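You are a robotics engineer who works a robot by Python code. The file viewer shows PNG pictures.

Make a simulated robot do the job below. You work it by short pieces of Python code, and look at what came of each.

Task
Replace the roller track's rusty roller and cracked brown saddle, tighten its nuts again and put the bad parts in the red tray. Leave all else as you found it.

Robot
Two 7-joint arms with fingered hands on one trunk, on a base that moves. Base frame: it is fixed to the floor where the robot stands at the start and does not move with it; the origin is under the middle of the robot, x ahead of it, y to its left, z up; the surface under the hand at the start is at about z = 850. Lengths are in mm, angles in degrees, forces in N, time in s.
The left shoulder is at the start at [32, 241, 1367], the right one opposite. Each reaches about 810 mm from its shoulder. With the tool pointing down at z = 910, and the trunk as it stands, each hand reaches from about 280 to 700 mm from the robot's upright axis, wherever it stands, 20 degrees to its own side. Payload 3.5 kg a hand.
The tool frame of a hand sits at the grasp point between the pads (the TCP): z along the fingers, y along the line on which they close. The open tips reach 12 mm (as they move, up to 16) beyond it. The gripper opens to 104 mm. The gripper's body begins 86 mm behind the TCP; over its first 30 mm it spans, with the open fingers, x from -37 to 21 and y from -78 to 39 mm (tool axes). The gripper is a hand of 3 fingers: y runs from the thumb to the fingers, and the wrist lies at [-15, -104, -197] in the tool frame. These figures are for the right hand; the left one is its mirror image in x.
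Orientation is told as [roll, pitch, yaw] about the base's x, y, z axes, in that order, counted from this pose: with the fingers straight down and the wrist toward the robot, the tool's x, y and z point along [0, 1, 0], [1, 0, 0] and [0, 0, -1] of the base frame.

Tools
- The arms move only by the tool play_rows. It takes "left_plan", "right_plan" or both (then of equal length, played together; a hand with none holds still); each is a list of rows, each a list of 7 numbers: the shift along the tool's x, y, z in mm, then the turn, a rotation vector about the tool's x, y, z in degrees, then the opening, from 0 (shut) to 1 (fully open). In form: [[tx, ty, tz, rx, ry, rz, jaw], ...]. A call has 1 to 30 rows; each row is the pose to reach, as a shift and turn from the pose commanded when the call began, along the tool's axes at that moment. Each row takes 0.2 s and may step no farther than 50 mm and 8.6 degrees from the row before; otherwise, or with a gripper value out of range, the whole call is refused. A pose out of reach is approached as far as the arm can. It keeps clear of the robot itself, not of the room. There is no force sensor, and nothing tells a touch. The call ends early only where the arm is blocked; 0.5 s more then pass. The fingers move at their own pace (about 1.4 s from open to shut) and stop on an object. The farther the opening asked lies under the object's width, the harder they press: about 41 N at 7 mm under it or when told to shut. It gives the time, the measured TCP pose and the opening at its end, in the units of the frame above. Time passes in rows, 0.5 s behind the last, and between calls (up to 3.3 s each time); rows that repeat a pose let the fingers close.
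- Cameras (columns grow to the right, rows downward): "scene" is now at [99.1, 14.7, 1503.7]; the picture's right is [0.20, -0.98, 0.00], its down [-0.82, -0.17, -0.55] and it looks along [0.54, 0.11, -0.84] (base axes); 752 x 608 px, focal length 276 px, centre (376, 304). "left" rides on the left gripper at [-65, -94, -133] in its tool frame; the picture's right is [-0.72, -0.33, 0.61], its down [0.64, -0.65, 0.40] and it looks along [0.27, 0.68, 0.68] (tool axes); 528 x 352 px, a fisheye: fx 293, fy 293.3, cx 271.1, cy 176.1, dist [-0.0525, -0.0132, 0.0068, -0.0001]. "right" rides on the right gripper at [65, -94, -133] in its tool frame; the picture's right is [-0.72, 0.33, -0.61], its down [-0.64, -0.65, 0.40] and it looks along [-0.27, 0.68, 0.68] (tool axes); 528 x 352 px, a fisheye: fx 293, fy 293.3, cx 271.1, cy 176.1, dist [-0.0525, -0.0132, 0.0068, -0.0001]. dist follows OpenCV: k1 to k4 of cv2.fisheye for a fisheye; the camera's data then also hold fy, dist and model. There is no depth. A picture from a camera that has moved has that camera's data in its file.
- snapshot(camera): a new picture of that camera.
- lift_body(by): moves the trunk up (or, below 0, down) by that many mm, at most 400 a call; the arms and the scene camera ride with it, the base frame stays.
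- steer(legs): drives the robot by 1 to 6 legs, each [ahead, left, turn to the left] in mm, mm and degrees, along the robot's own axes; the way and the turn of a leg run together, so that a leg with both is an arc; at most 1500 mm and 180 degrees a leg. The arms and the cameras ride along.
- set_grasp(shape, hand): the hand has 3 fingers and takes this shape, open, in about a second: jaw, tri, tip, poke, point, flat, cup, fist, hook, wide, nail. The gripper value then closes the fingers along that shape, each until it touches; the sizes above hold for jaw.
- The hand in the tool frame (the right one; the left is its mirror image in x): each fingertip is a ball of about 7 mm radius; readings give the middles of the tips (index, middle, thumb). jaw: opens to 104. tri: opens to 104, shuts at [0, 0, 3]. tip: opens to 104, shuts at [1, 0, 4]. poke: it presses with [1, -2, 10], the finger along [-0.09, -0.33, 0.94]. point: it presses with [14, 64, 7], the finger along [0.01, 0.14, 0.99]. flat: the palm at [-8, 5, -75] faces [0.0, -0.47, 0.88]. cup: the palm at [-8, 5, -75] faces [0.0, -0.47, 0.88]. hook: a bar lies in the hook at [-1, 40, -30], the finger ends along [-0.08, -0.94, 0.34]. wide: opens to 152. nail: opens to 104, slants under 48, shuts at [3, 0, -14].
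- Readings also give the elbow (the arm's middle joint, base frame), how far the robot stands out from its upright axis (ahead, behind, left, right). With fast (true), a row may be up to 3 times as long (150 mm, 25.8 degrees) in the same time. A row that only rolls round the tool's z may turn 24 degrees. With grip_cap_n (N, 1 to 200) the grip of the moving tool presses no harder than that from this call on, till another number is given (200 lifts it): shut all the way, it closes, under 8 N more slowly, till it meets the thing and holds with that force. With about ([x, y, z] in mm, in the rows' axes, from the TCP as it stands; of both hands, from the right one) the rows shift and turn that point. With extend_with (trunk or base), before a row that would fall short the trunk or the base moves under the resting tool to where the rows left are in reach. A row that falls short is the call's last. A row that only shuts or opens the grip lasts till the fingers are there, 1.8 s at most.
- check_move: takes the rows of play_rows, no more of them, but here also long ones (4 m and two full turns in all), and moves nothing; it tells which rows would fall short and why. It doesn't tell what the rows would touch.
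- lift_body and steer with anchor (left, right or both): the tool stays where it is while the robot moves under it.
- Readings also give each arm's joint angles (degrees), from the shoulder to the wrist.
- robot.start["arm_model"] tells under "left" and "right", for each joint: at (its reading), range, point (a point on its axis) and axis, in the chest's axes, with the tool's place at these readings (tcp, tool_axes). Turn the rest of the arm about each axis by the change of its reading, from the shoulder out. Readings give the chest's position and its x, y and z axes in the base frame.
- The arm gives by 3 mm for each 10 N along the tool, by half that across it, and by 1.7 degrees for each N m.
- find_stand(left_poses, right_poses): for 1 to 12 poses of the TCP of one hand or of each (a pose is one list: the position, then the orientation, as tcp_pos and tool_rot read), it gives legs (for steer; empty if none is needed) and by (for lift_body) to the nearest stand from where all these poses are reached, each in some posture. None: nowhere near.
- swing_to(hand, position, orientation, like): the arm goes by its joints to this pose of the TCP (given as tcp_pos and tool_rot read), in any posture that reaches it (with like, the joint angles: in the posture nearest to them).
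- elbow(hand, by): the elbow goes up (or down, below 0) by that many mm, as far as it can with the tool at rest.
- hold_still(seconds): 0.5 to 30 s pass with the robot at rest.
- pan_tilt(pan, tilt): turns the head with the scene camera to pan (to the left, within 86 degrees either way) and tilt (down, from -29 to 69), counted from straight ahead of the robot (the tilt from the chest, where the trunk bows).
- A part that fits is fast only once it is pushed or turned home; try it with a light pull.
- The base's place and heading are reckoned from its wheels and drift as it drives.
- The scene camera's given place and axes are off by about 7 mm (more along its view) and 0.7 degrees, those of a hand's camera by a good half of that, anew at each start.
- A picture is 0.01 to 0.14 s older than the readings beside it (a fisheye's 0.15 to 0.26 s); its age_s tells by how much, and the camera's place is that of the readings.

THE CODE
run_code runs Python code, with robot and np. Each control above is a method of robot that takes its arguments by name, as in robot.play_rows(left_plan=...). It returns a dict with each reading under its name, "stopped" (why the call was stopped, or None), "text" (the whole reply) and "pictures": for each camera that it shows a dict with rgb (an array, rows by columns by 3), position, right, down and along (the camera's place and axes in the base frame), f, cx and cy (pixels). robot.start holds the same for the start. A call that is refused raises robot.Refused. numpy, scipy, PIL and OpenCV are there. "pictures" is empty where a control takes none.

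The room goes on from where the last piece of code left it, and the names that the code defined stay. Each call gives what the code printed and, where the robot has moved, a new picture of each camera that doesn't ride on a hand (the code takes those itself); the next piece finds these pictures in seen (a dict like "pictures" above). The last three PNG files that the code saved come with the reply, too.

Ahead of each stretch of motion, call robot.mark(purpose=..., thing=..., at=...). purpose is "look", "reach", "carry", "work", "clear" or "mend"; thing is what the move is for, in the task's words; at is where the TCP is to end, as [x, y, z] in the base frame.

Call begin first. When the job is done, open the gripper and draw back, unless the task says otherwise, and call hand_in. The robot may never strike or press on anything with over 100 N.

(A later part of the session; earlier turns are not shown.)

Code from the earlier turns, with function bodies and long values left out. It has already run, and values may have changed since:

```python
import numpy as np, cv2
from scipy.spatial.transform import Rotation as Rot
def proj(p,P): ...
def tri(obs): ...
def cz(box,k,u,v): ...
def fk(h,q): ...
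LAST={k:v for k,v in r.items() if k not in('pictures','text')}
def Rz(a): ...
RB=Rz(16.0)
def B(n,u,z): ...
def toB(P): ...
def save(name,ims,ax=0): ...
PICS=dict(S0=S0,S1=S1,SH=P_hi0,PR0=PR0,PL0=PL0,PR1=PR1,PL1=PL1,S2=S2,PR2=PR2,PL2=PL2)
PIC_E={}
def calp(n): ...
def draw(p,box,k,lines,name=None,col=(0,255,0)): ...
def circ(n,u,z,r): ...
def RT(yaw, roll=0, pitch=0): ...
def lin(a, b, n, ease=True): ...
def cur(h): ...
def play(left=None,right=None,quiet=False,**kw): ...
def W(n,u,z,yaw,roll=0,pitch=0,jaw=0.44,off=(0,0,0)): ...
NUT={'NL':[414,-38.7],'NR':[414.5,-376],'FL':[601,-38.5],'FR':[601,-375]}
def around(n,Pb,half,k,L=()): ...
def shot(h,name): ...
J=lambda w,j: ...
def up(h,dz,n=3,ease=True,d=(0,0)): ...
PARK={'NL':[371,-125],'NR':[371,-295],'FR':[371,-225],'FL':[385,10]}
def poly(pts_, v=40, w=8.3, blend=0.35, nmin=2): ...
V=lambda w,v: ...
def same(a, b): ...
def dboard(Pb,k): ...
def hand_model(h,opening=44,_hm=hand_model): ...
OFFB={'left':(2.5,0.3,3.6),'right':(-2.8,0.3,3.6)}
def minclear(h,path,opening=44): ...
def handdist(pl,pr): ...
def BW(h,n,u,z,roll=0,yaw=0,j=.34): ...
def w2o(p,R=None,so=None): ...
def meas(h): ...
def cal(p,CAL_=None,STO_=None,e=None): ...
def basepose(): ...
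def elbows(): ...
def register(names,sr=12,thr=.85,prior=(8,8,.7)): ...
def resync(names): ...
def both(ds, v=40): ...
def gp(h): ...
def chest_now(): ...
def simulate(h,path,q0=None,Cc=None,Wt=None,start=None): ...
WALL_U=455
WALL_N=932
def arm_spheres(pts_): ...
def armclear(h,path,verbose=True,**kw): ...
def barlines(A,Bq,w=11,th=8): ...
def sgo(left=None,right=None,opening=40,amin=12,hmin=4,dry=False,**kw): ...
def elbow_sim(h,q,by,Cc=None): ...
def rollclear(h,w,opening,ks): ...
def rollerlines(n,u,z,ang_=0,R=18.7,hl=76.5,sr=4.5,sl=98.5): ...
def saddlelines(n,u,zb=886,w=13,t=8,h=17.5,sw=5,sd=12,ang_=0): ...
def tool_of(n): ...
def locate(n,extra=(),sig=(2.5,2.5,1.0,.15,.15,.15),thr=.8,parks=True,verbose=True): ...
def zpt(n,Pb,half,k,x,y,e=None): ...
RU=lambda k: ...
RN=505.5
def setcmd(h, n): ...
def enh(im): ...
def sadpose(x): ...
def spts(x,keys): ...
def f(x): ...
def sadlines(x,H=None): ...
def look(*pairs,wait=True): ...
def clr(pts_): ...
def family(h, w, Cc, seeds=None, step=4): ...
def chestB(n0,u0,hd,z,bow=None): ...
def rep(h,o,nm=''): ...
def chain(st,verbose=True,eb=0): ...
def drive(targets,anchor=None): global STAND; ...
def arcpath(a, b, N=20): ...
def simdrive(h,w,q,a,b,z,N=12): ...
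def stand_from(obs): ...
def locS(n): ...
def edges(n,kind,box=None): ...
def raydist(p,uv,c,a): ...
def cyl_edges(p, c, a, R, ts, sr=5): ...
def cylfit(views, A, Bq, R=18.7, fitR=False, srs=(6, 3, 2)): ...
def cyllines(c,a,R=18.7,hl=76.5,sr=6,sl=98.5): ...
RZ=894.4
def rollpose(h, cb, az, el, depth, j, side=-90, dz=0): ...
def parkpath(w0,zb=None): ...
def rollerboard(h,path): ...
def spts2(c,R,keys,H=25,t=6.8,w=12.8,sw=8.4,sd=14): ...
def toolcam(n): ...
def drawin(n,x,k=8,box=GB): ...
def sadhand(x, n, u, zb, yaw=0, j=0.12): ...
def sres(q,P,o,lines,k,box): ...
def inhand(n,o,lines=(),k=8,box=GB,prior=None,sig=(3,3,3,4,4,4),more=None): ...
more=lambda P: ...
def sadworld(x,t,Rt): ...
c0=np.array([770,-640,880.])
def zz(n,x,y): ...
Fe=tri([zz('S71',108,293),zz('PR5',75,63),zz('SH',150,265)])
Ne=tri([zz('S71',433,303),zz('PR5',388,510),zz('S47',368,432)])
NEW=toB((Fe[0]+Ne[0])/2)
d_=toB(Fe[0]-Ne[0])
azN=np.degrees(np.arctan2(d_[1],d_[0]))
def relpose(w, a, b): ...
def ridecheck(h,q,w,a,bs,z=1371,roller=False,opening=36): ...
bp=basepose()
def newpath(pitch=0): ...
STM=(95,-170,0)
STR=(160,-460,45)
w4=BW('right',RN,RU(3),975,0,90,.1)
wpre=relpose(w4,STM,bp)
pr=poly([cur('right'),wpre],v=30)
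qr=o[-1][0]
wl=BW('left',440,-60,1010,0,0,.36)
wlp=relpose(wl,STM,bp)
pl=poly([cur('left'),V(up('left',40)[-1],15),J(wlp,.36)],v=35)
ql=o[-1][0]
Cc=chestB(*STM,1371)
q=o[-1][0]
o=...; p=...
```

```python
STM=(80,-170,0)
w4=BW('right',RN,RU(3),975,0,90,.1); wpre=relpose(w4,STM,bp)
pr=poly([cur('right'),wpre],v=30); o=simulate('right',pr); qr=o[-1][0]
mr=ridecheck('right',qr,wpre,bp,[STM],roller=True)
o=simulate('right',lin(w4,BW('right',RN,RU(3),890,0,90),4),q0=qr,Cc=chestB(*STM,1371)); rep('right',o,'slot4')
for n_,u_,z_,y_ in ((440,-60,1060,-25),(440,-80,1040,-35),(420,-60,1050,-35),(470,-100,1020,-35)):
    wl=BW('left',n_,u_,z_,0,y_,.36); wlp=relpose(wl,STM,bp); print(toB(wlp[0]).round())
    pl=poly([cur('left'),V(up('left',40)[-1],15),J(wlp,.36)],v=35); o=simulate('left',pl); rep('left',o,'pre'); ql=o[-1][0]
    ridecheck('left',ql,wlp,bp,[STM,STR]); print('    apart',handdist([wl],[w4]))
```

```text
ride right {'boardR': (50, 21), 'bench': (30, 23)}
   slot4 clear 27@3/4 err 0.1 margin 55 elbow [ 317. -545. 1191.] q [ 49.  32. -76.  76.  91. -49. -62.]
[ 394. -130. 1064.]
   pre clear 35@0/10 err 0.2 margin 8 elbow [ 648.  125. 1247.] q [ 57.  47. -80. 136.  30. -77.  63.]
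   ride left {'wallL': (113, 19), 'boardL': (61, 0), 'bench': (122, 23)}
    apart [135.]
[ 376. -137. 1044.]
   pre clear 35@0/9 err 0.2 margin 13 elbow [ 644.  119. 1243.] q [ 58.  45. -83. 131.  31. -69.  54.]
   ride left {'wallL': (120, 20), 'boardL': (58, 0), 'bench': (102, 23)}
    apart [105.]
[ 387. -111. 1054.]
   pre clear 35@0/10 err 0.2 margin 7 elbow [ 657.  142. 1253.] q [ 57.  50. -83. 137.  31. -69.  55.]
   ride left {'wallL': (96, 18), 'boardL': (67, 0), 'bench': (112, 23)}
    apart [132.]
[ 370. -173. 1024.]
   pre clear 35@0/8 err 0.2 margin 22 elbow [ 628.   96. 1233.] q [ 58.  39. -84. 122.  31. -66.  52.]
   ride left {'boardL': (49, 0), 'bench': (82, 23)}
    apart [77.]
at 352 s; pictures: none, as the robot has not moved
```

```python
wl=BW('left',440,-65,1045,0,-28,.36); wlp=relpose(wl,STM,bp)
pl=poly([cur('left'),V(up('left',40)[-1],15),J(wlp,.36)],v=35)
pl,pr=same(pl,pr)
robot.mark(purpose='clear',thing='spare saddle',at=wlp[0].tolist())
sgo(pl,pr,opening=36)
ml=ridecheck('left',LAST['left_joint angles'],cur('left'),bp,[STM]); mr=ridecheck('right',LAST['right_joint angles'],cur('right'),bp,[STM],roller=True)
assert min(ml,mr)>22
robot.mark(purpose='carry',thing='blue roller',at=B(RN,RU(3),893).tolist())
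drive([STM])
look(('left','PL72'),('right','PR72'),('scene','S72'))
L=[circ(*PARK[f][:2],865,14.5) for f in PARK]+[circ(*NUT[f][:2],926.5,3.5) for f in NUT]
save('c.png',[draw(calp(n),(0,0,528,352),2,L) for n in('PL72','PR72')],0)
```

```text
arm left {'boardL': (35, 0)} ik err 0.2 end elbow [ 646.  127. 1242.] q [ 56.  46. -81. 134.  29. -74.  60.]
  hand left rows 10 board 0 (142.2, [13.0, 44.0, -42.0]) wall 426
 arm right {} ik err 0.1 end elbow [-120. -226. 1228.] q [ 56.  38. -75.  90.  90. -55. -50.]
  hand right rows 10 board 0 (133.7, [-12.0, 38.0, -18.0]) wall 595
  hands apart 59.0
t 354.3
  left B [ 391.2 -131.2 1048.6] rot [  0.   -0.3 -94.9] err [1.3 0.5 0. ] [-0.3   0.03  0.  ] w 37.5 tips [[-5.9, 25.3, 3.3], [10.8, 26.2, 4.1], [0.1, -26.8, 3.5]]
  right B [ 225.7 -271.6  977.8] rot [ 0.4  0.1 23.3] err [ 0.1 -0.  -0.8] [0.33 0.25 0.2 ] w 25.3 tips [[5.2, 20.1, 4.2], [-10.8, 20.4, 4.2], [0.1, -24.2, 2.9]]
{'left': [648.0, 125.0, 1245.0], 'right': [-118.0, -226.0, 1230.0]}
   ride left {'wallL': (113, 19), 'boardL': (59, 0), 'bench': (107, 23)}
   ride right {'boardR': (50, 21), 'bench': (30, 23)}
legs [[125.5, -333.0, 66.9]] stopped None base (np.float64(80.6), np.float64(-173.9), np.float64(-1.8)) t 357.8 {'left': [316.0, 258.0, 1244.0], 'right': [312.0, -585.0, 1231.0]}
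  left B [ 442.1  -83.4 1049.3] rot [  0.   -0.1 -29.8] err [0. 0. 0.] [0. 0. 0.] w 37.5 tips [[-5.9, 25.3, 3.3], [10.8, 26.2, 4.1], [0.1, -26.8, 3.5]]
  right B [ 500.8 -290.5  978. ] rot [ 0.   0.  88.4] err [0. 0. 0.] [0. 0. 0.] w 25.0 tips [[5.2, 20.1, 4.2], [-10.2, 21.1, 3.5], [0.2, -22.8, 2.0]]
at 358 s; pictures: scene, c.png
```

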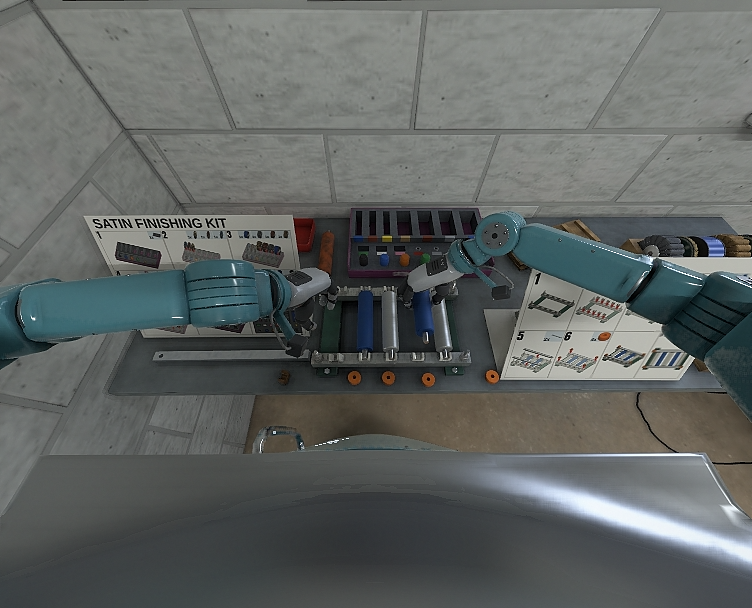

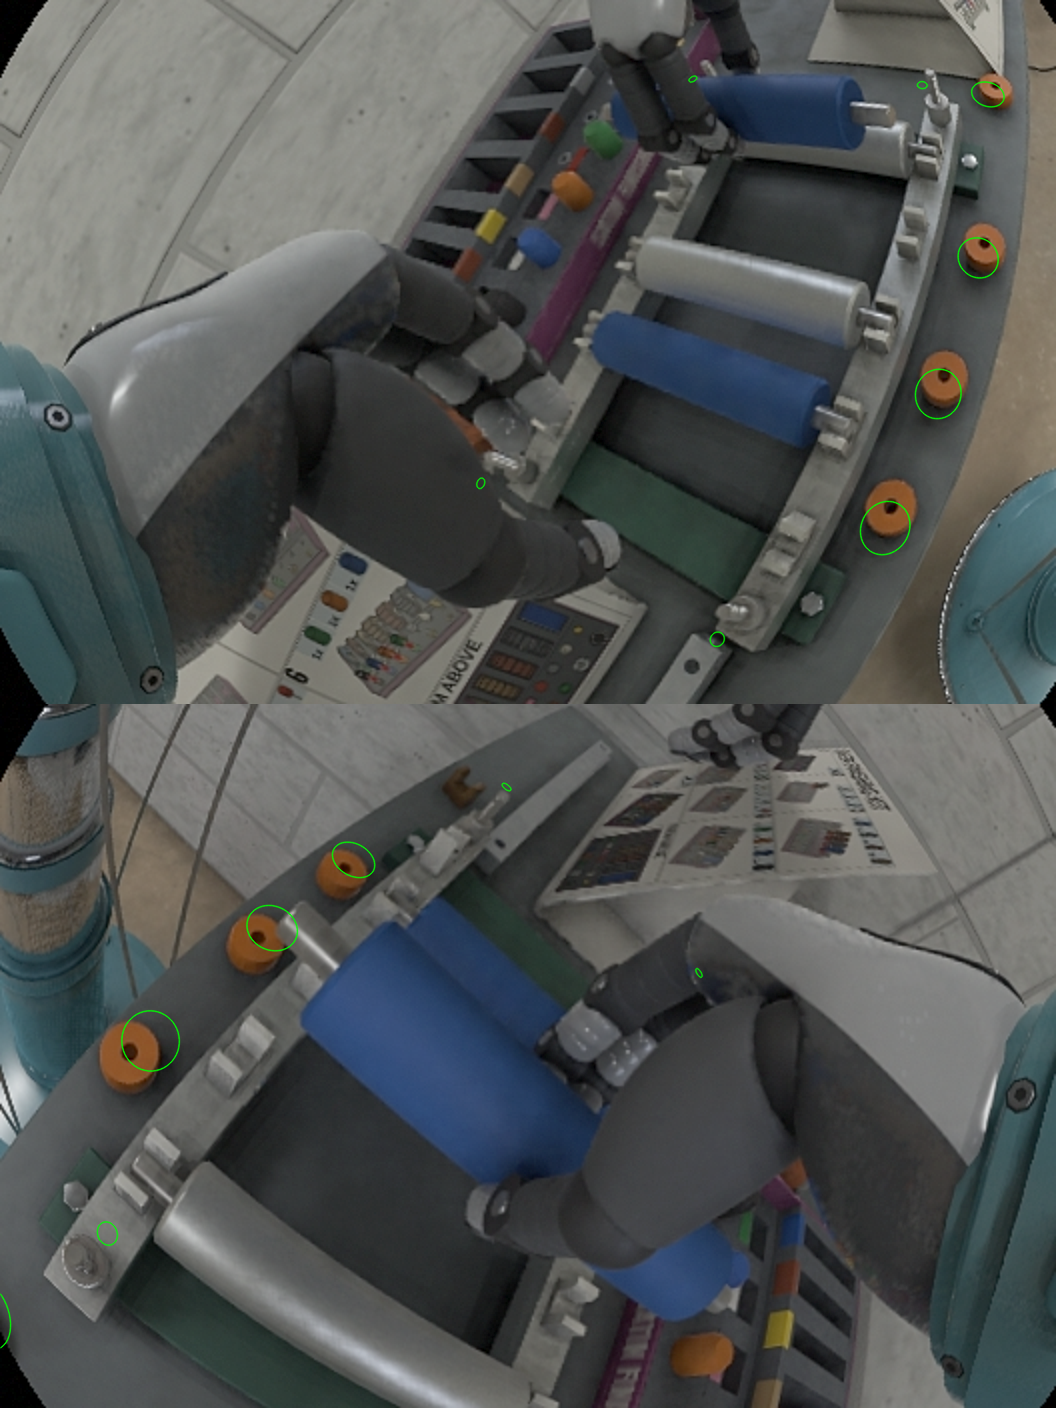

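```python
obs=[('PL72',[*PARK[f],865],np.array(uv)/2-.25) for f,uv in dict(FR=(996,90),NR=(985,243),FL=(944,375),NL=(891,507)).items()]+[('PR72',[*PARK[f],865],np.array(uv)/2-.25) for f,uv in dict(NL=(346,164),FL=(258,233),NR=(130,347)).items()]
stand_from(obs); locate('PL72'); locate('PR72')
t,Rt=tool_of('PR72'); ex=Rt[:,0]; c0_=t+Rt@OFFB['right']-Rt[:,2]*5
cB,aB,_=cylfit([('PR72',np.r_[np.arange(-70,-12,3),np.arange(45,70,3)]),('PL72',np.arange(-70,-15,3))],toB(c0_+ex*76),toB(c0_-ex*76),R=19.08)
print('in tool',(Rt.T@(cB-t)).round(1),(Rt.T@aB).round(3))
L=cyllines(cB,aB,19.08,75,6,98)
save('a.png',[draw(calp('PL72'),(290,10,470,110),8,L),draw(calp('PR72'),(120,80,240,200),12,L)[:900]],0)
# the same overlay on a seated roller, to compare the ends
L=cyllines(B(RN,RU(2),RZ),RB[:,0],19.08,75,6,98)+cyllines(B(RN,RU(4),RZ),RB[:,0],19.08,75,6,98)
save('b.png',[draw(calp('PL72'),(290,90,470,190),8,L),draw(calp('PR72'),(40,190,160,310),12,L)[:900]],0)
```

```text
stand [ -2.02 -13.6   -1.6 ] -> [-6.99 -0.49  0.12] res 1.91
base (np.float64(80.3), np.float64(-171.9), np.float64(-0.08))
PL72 {'kp': 0.1, 'kw2': 3.5, 'bL': 0.3, 'bR': 0.2, 'pFL': 0.1, 'pNR': 0.3, 'pNL': 0.3, 'pFR': 0.4} 
   true tool - reading [-0.  -0.1 -0.8]  true - CMD [ 0.5  0.  -0.9] [ 0.01 -0.04 -0.32] ball [ 440.9  -68.3 1044.8]
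PR72 {'kw2': 0.5, 'kgr': 0.4, 'lb01': 0.3, 'lb02': 0.3, 'pFL': 0.2, 'pNR': 0.2, 'pNL': 0.2} 
   true tool - reading [ 0.4  1.2 -0.7]  true - CMD [ 0.2  0.9 -0.7] [-0.08 -0.05  0.02] ball [ 506.8 -274.5  973.7]
centre [ 506.6 -270.2  971.1] axis [ 0.974  0.098 -0.205] az 5.7 el -11.8 R 19.08 n 57 med res 0.16
in tool [-2.6  4.6  6.2] [-0.974  0.096  0.205]
at 358 s; pictures: a.png, b.png
```

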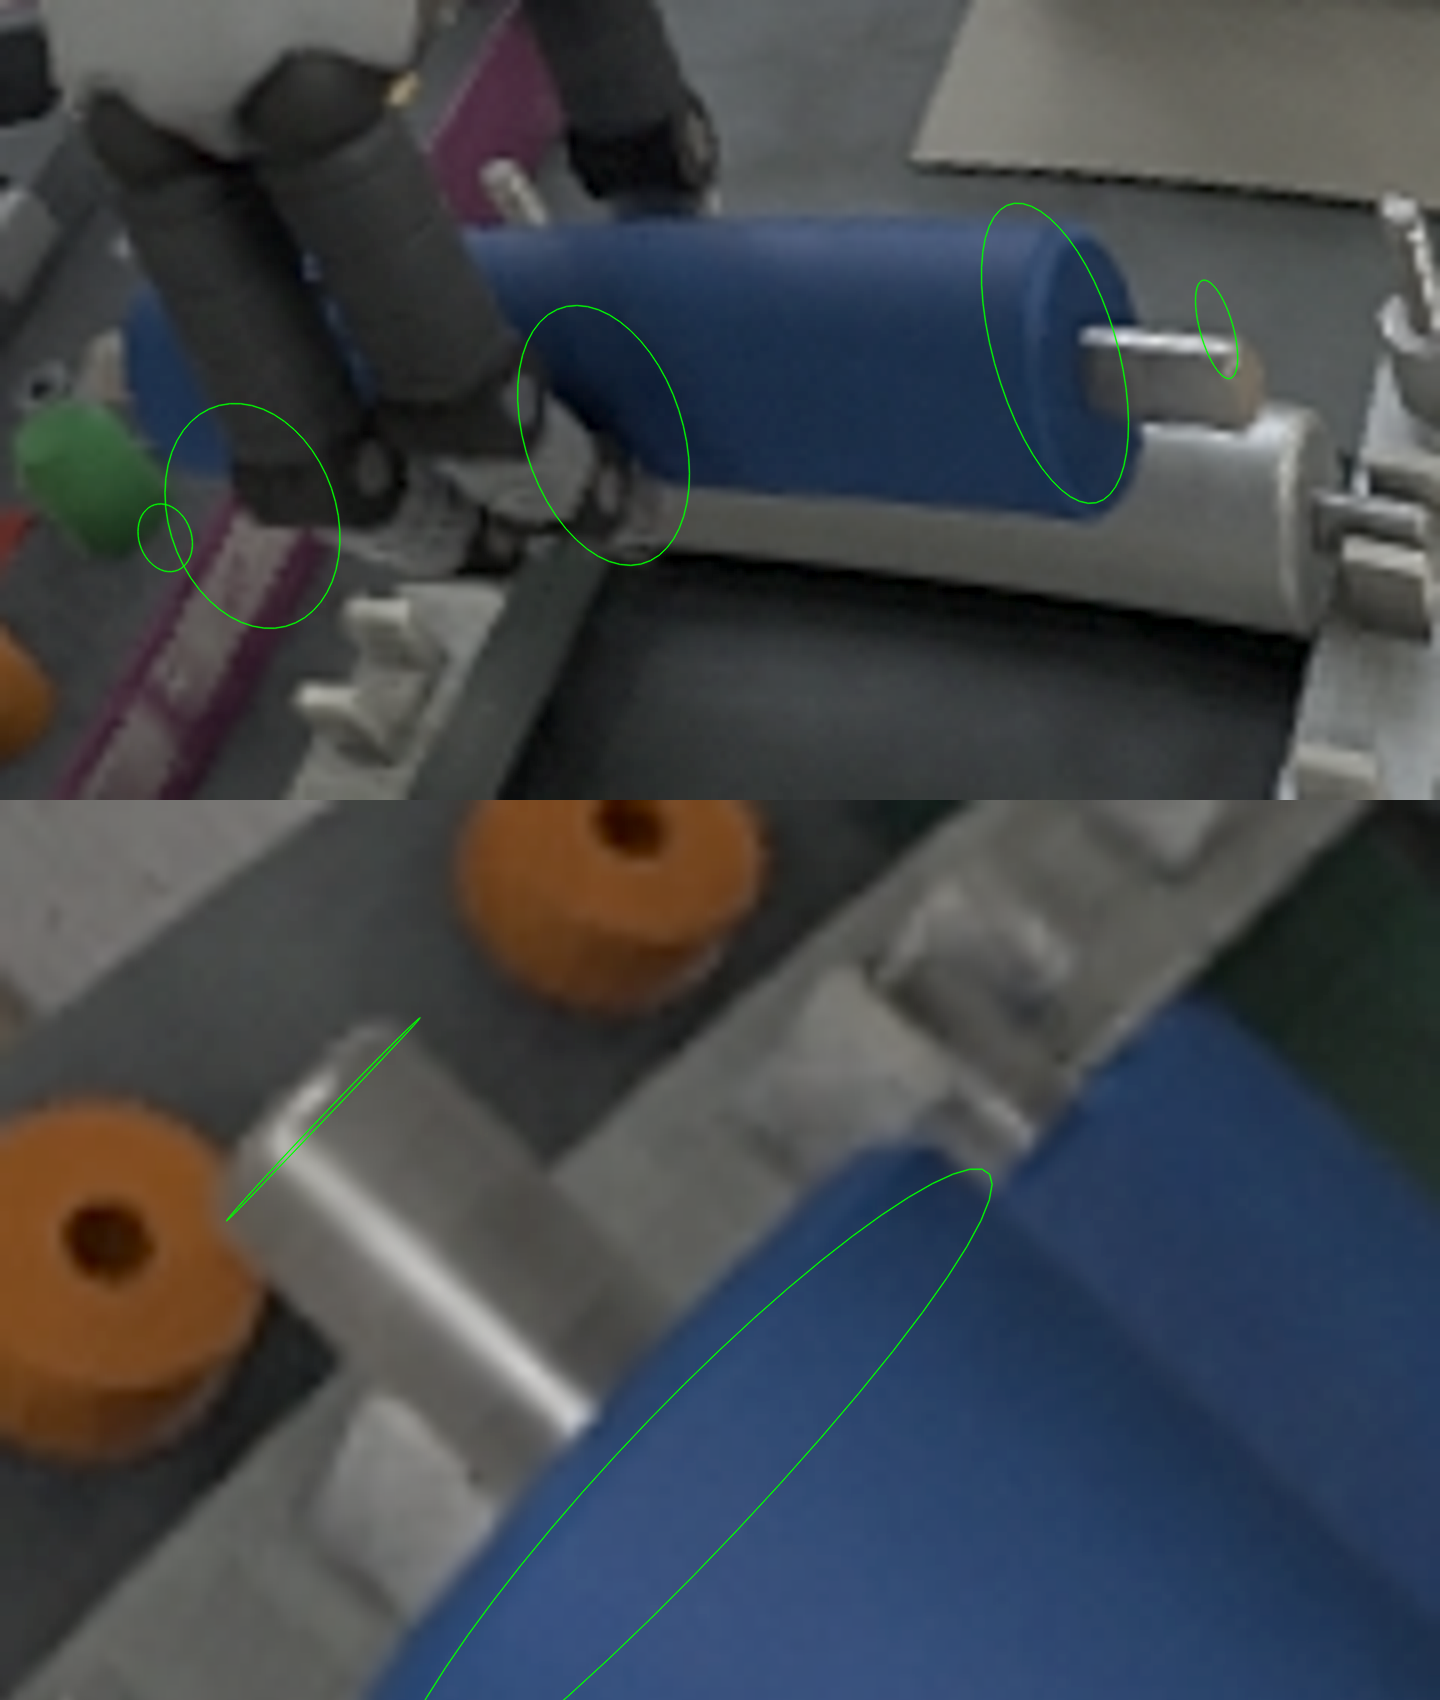

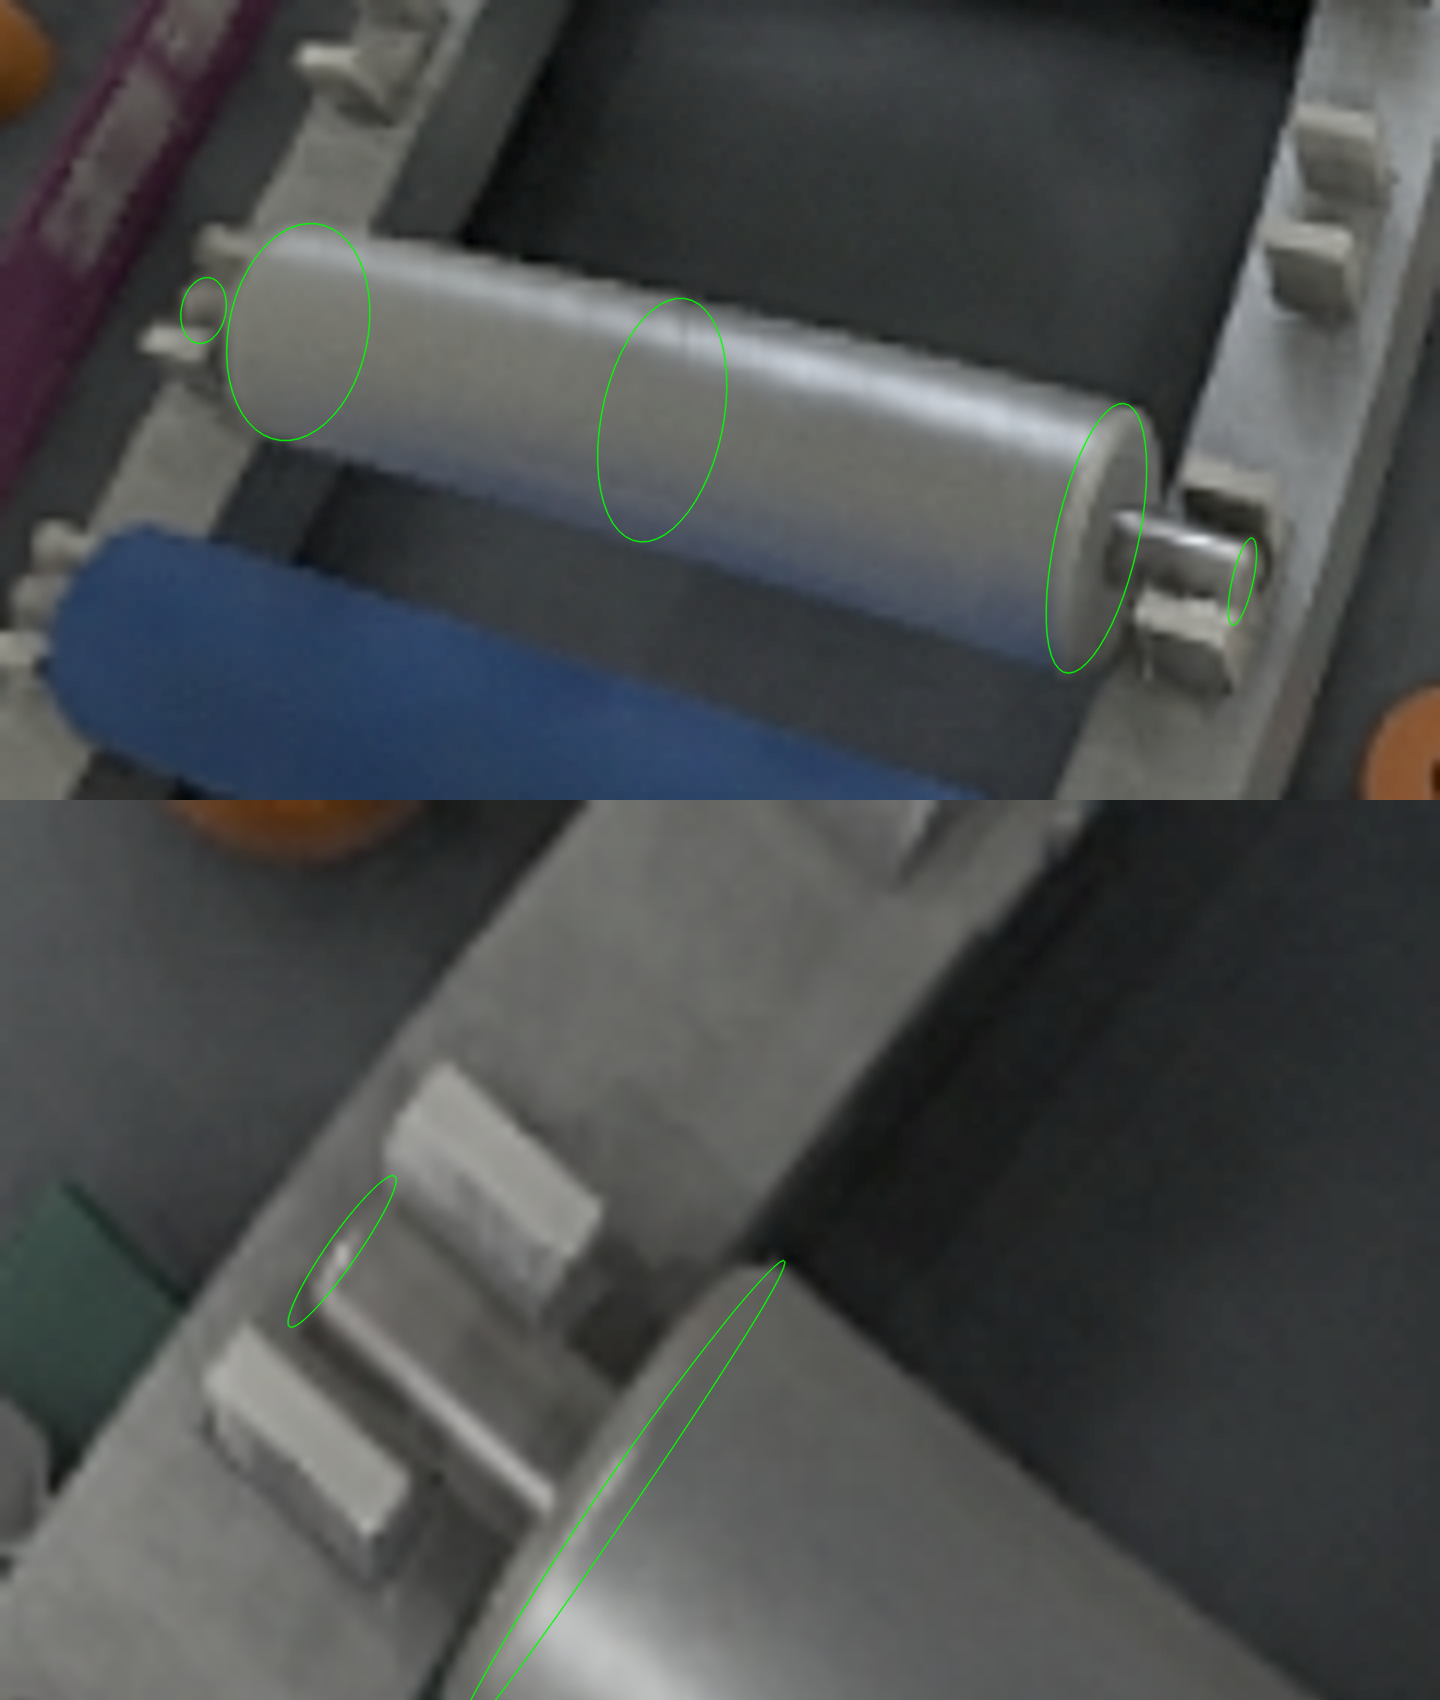

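```python
Ne=tri([(calp('PL72'),*cz((290,10),8,1243,385)),(calp('PR72'),*cz((120,80),12,300,312))]); print('near end',toB(Ne[0]).round(1),Ne[1],(Rt.T@(Ne[0]-t)).round(1))
t7,Rt7=tool_of('PR67'); c7,a7,_=cylfit([('PR67',np.r_[np.arange(-70,-12,3),np.arange(45,70,3)])],toB(t7+Rt7@[73,0,-1.8]),toB(t7+Rt7@[-79,0,-1.8]),R=19.08,srs=(3,2)); print((Rt7.T@(c7-t7)).round(1),(Rt7.T@a7).round(3))
cT=Rt7.T@(c7-t7); aT=Rt7.T@a7
cB,aB,_=cylfit([('PR72',np.r_[np.arange(-70,-12,3),np.arange(45,70,3)]),('PL72',np.arange(-70,-15,3))],toB(t+Rt@(cT-aT*76)),toB(t+Rt@(cT+aT*76)),R=19.08,srs=(2,1.5))
print('in tool',(Rt.T@(cB-t)).round(1),(Rt.T@aB).round(3))
L=cyllines(cB,aB,19.08,75,6,98)
save('a.png',[draw(calp('PL72'),(290,10,470,110),8,L),draw(calp('PR72'),(120,80,400,320),5,L)[:,:1400].repeat(1,1)[:, :1400] if False else cv2.resize(draw(calp('PR72'),(120,80,400,320),5,L),(1440,1234))],0)
```

```text
near end [ 408.5 -276.1  985.6] [[-0.2, 0.0], [-0.4, -0.2]] [95.5 -1.1 -8.4]
centre [ 285.5 -365.7  959.6] axis [ 0.182 -0.983 -0.033] az -79.5 el -1.9 R 19.08 n 46 med res 0.08
[-3.  -0.5 -2.3] [-0.999  0.042  0.033]
centre [ 507.2 -276.4  981.7] axis [ 0.999  0.006 -0.031] az 0.4 el -1.8 R 19.08 n 46 med res 0.14
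in tool [-3.2 -1.7 -4.4] [-0.999  0.004  0.032]
at 358 s; pictures: none, as the robot has not moved
```

```python
setcmd('right','PR72'); setcmd('left','PL72')
cT=np.array([-2.6,-1.3,-4.8]); aT=np.array([-.999,.006,.034])
def rollhand(h,cT,aT,n,u,z,az=0,j=.1,side=90):
    # hand pose that puts the held roller's centre at (n,u,z), level, with its axis at az
    R=RT(az+side); a=R@aT/np.linalg.norm(aT); b=RB@Rz(az)@[1,0,0]; b=b*np.sign(a@b); v=np.cross(a,b); R=Rot.from_rotvec(v).as_matrix()@R
    return (B(n,u,z)-R@cT,R,j)
def rollclear(h,w,opening,ks):
    P,R=hand_model(h,opening); X=(w[0]+P@w[1].T)@RB; out=[]
    for k in ks:
        dr=np.hypot(X[:,1]-RU(k),X[:,2]-RZ)-19.05; dn=np.abs(X[:,0]-RN)-76.5
        d_=np.where(dn>0,np.hypot(np.maximum(dr,0),dn),dr)-R; out.append(round(float(d_.min()),1))
    return out
w=rollhand('right',cT,aT,RN,RU(3)-.1,903.5); print(toB(w[0]+w[1]@OFFB['right']).round(1),rollclear('right',w,30,[2,4]),rollclear('right',w,41,[2,4]))
pr=poly([cur('right'),rollhand('right',cT,aT,RN,RU(3)-.1,925),V(w,7)],v=25)
sgo(None,pr,opening=32)
look(('left','PL73'),('right','PR73')); locate('PR73'); PIC_E['PL73']=PIC_E['PL72']; PICS['PL73'].update({k:PICS['PL72'][k] for k in('position','right','down','along','tool')})
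save('a.png',[np.concatenate([around('PL73',[412,RU(3),900],30,12),around('PL73',[599,RU(3),900],30,12)],1),np.concatenate([around('PR73',[412,RU(3),900],40,9),around('PR73',[599,RU(3),900],40,9)],1)],0)
```

```text
[ 506.  -271.2  895.1] [5.7, 5.6] [1.7, 2.0]
 arm right {'boardR': (31, 6)} ik err 0.2 end elbow [ 315. -551. 1194.] q [ 49.  32. -77.  78.  89. -47. -60.]
  hand right rows 7 board 5 (38.4, [-15.0, -104.0, -197.0]) wall 361
t 360.0
  right B [ 501.9 -273.2  898.7] rot [-2.   0.1 89.9] err [-1.2 -1.7  0.1] [-0.11 -0.05  0.26] w 24.7 tips [[5.2, 20.1, 4.2], [-9.1, 21.1, 4.2], [0.2, -22.8, 2.0]]
{'left': [303.0, 267.0, 1244.0], 'right': [316.0, -551.0, 1194.0]}
PR73 {'kw2': 0.3, 'pFL': 0.2, 'pNR': 0.3, 'pNL': 0.4} 
   true tool - reading [ 0.5  1.8 -1.2]  true - CMD [-0.6  0.2 -0.9] [-0.17 -0.01  0.26] ball [ 505.4 -271.   894.2]
at 361 s; pictures: scene, a.png
```

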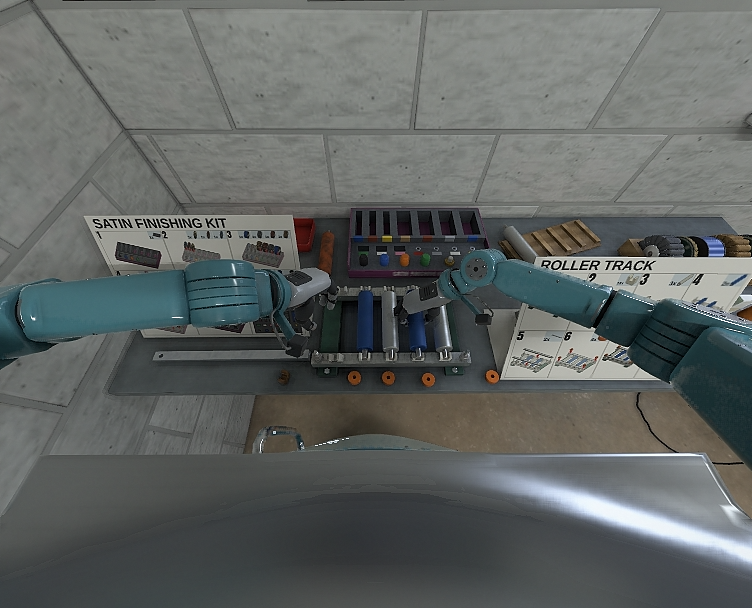

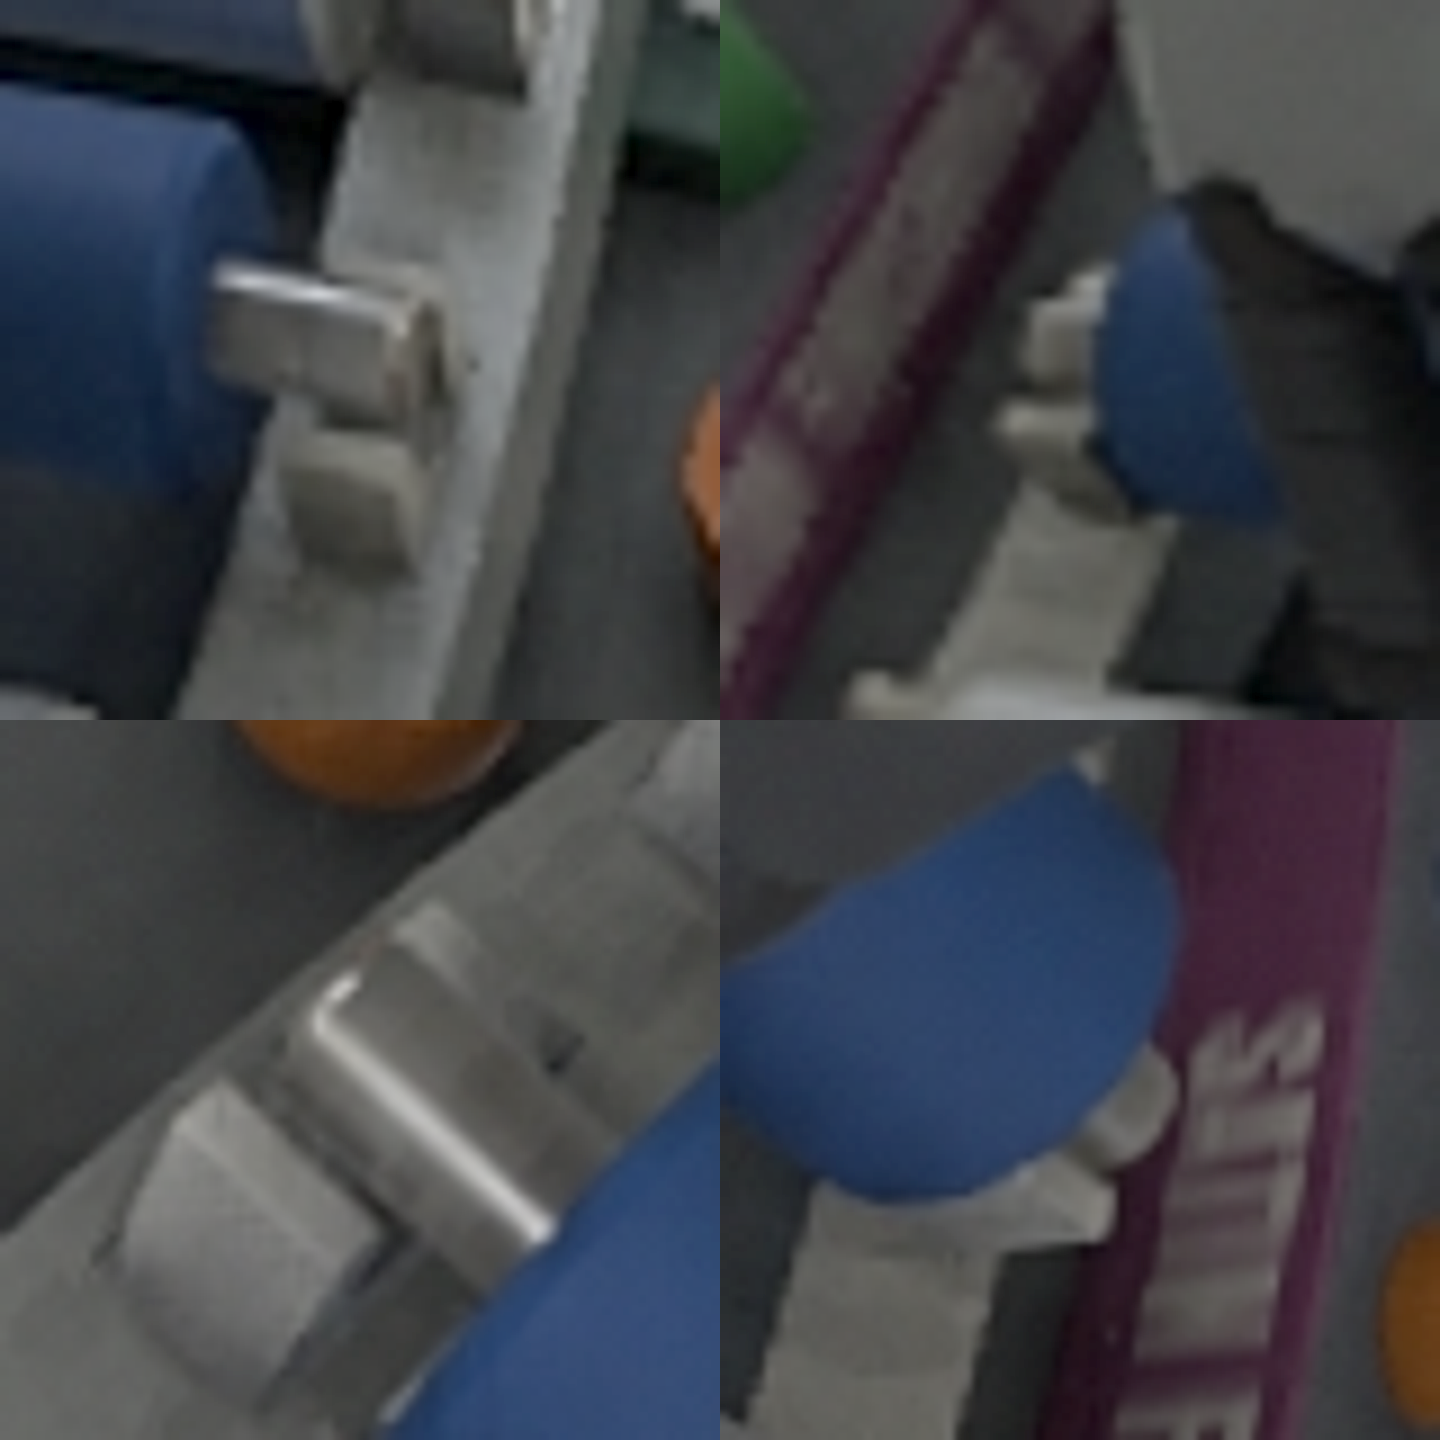

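```python
w=rollhand('right',cT,aT,RN,RU(3)-.1,901.8)
robot.mark(purpose='work',thing='blue roller',at=w[0].tolist())
play(None,[w,J(w,.29),J(w,.33),J(w,.37),J(w,.41)])
look(('left','PL74'),('right','PR74')); PIC_E['PL74']=PIC_E['PL72']; PICS['PL74'].update({k:PICS['PL72'][k] for k in('position','right','down','along','tool')}); locate('PR74')
L=cyllines(B(RN,RU(3),RZ),RB[:,0],19.08,75,6,98)
save('a.png',[np.concatenate([around('PL74',[412,RU(3),900],30,12,L),around('PL74',[599,RU(3),900],30,12,L)],1),np.concatenate([around('PR74',[412,RU(3),900],40,9,L),around('PR74',[599,RU(3),900],40,9,L)],1)],0)
```

```text
t 362.4
  right B [ 501.8 -274.6  899.3] rot [-2.   0.  89.8] err [-1.3 -3.1  2.4] [-0.01 -0.05  0.16] w 42.1 tips [[6.7, 29.6, 3.9], [-10.9, 27.3, 3.5], [0.3, -30.5, 2.7]]
PR74 {'kw2': 0.3, 'pFL': 0.3, 'pNR': 0.2, 'pNL': 0.3} 
   true tool - reading [ 0.8  1.6 -1.8]  true - CMD [-0.2 -2.1  0.2] [-0.1  -0.12  0.26] ball [ 505.8 -273.3  893.6]
at 363 s; pictures: scene, a.png
```

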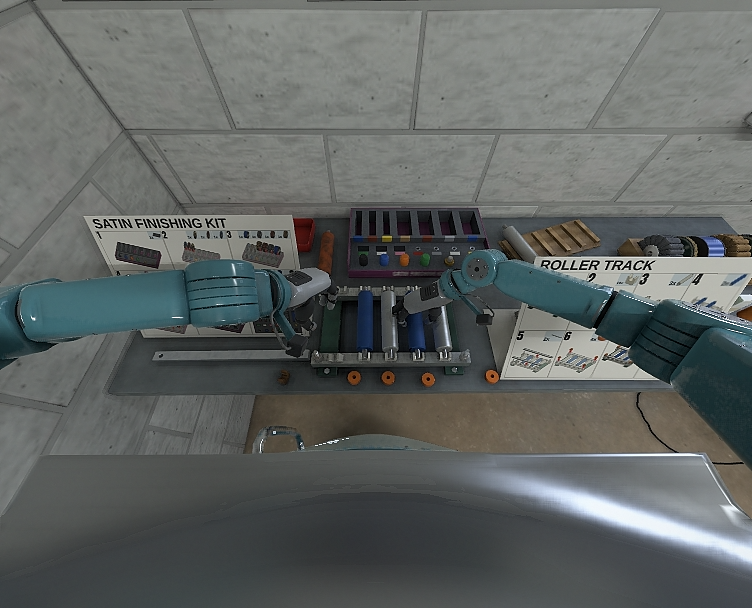

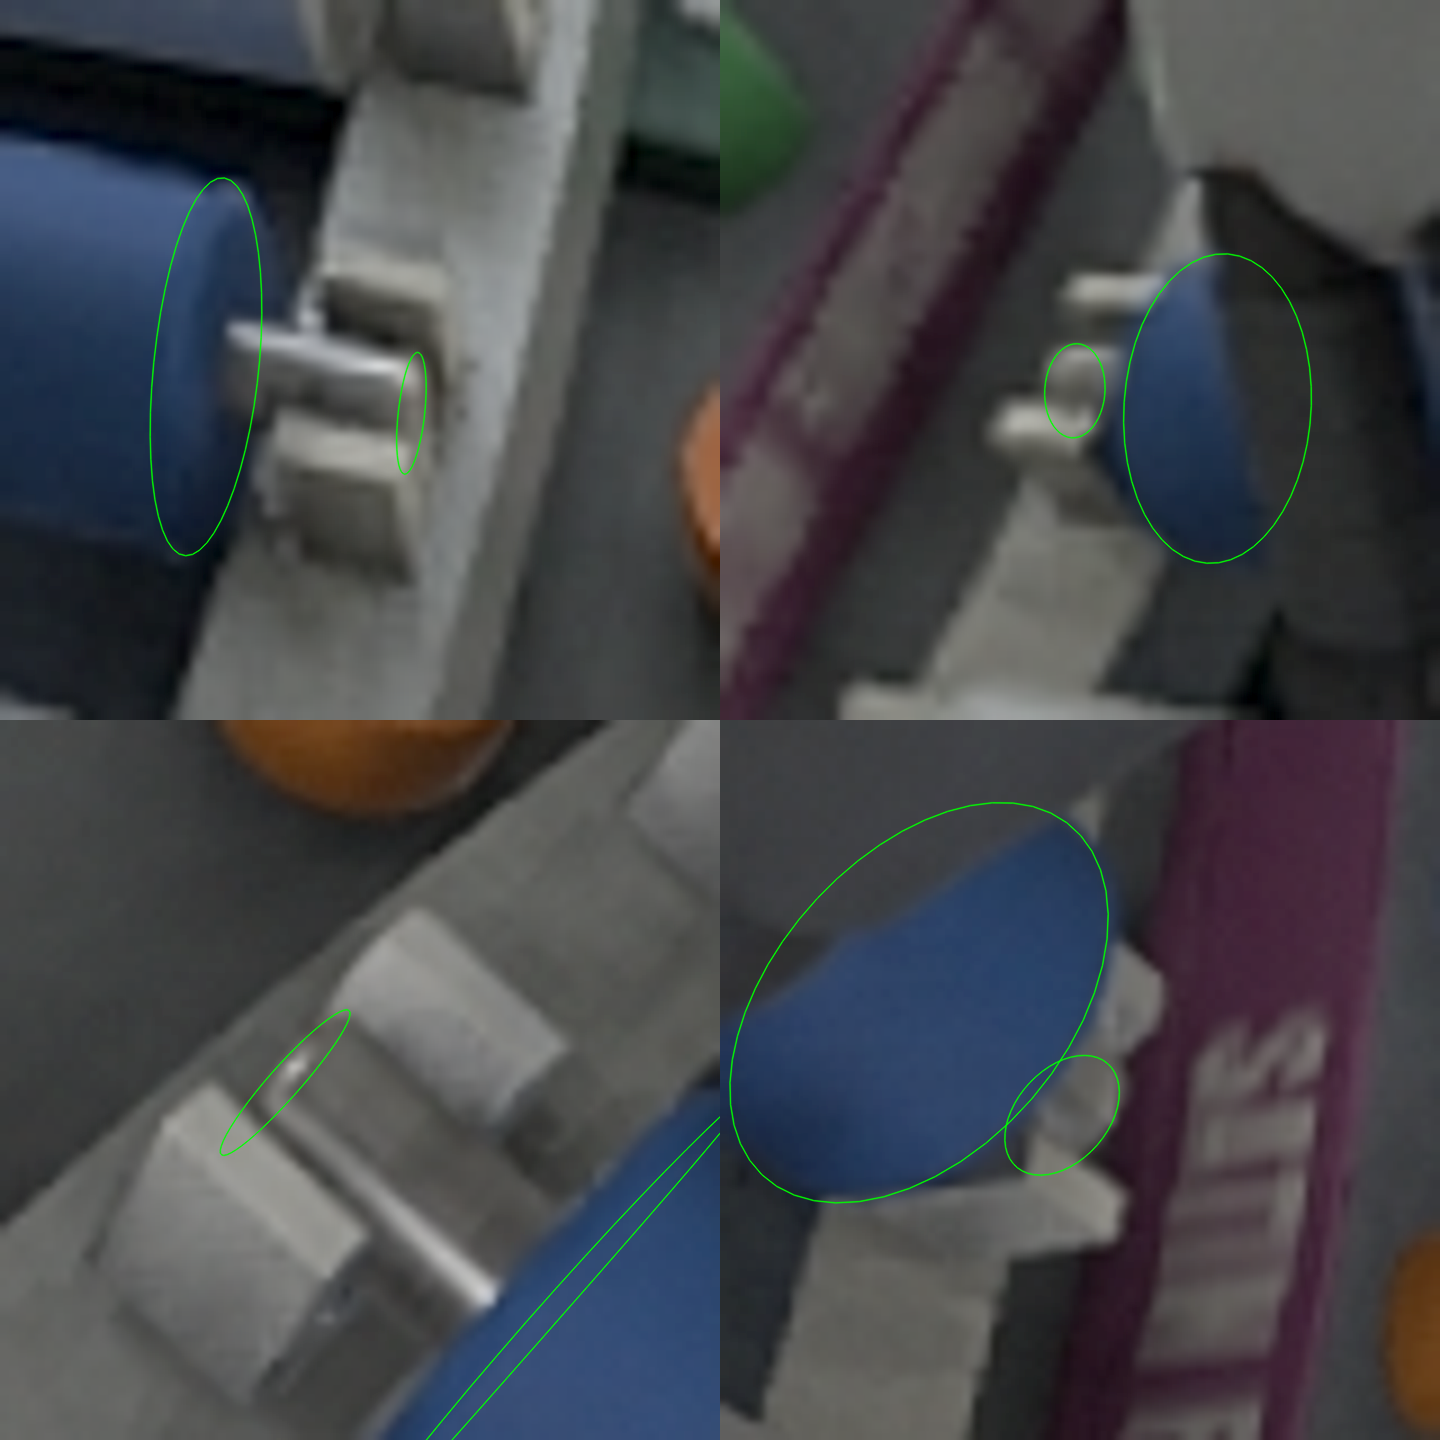

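```python
c=cur('right'); wu=BW('right',RN-4,RU(3),926,0,90,.41)
pA=lin(c,(c[0]+RB@[0,-1.3,12],c[1],.41),2,False)+[wu,BW('right',480,RU(3),930,0,90,.25),BW('right',462,RU(3),928,0,90,.15),BW('right',460,RU(3),920,0,90,.15),BW('right',460,RU(3),913,0,90,.15),BW('right',460,RU(3),908,0,90,.15)]
robot.mark(purpose='work',thing='blue roller and spare saddle',at=pA[-1][0].tolist())
sgo(None,pA,opening=41)
look(('right','PR75'),('left','PL75')); locate('PR75')
wa=BW('right',600,-290,1010,0,92,.5)
robot.mark(purpose='reach',thing='new roller',at=B(*NEW).tolist())
pB=poly([cur('right'),V(up('right',30)[-1],20),wa],v=40); sgo(None,pB,opening=50)
o2=simdrive('right',cur('right'),LAST['right_joint angles'],basepose(),STR,LAST['chest position'][2]); rep('right',o2,'drive')
ridecheck('left',LAST['left_joint angles'],cur('left'),basepose(),[STR])
print(handdist([relpose(cur('left'),basepose(),s) for s in arcpath(basepose(),STR,8)],[cur('right')]*8))
shot('left','PL76'); save('a.png',[draw(PICS['PL76'],(240,0,528,352),4,[])],0)
```

```text
arm right {'boardR': (31, 0)} ik err 0.1 end elbow [ 298. -578. 1198.] q [ 48.  38. -78.  91.  84. -47. -51.]
  hand right rows 8 board 1 (37.2, [-15.0, -104.0, -197.0]) wall 365
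t 365.1
  right B [ 456.5 -270.9  918.4] rot [-0.4 -0.5 90.1] err [-0.7  2.1  6.8] [ 0.5  -0.4   0.11] w 18.2 tips [[5.7, 13.9, 3.1], [-10.7, 14.2, 1.6], [-0.2, -15.1, 2.0]]
{'left': [301.0, 268.0, 1242.0], 'right': [302.0, -583.0, 1199.0]}
PR75 {'bL': 0.6, 'lb01': 0.1, 'lb02': 0.1, 'pFL': 0.2, 'pNR': 0.2, 'pNL': 0.1} 
   true tool - reading [ 0.9  1.1 -0.9]  true - CMD [0.3 2.3 5.8] [ 0.43 -0.48  0.14] ball [ 460.3 -270.4  913.9]
 arm right {'boardR': (45, 3)} ik err 0.1 end elbow [ 369. -520. 1252.] q [ 65.  26. -71.  61. 100. -67. -69.]
  hand right rows 7 board 2 (43.0, [-15.0, -104.0, -197.0]) wall 263
t 367.5
  right B [ 595.5 -292.  1016.9] rot [ 0.1  0.  92. ] err [-1.7 -1.6  3.3] [-0.    0.1   0.02] w 49.6 tips [[5.9, 33.3, 3.5], [-11.5, 33.2, 4.0], [0.0, -32.9, 3.6]]
{'left': [305.0, 269.0, 1246.0], 'right': [369.0, -524.0, 1253.0]}
   drive clear 71@1/12 err 0.0 margin 33 elbow [ 628. -669. 1262.] q [ 53.  57. -73. 111.  60. -45.   8.]
   ride left {'wallL': (127, 0), 'boardL': (122, 0), 'bench': (106, 0)}
[172. 179. 186. 192. 198. 203. 208. 212.]
at 367 s; pictures: scene, a.png
```

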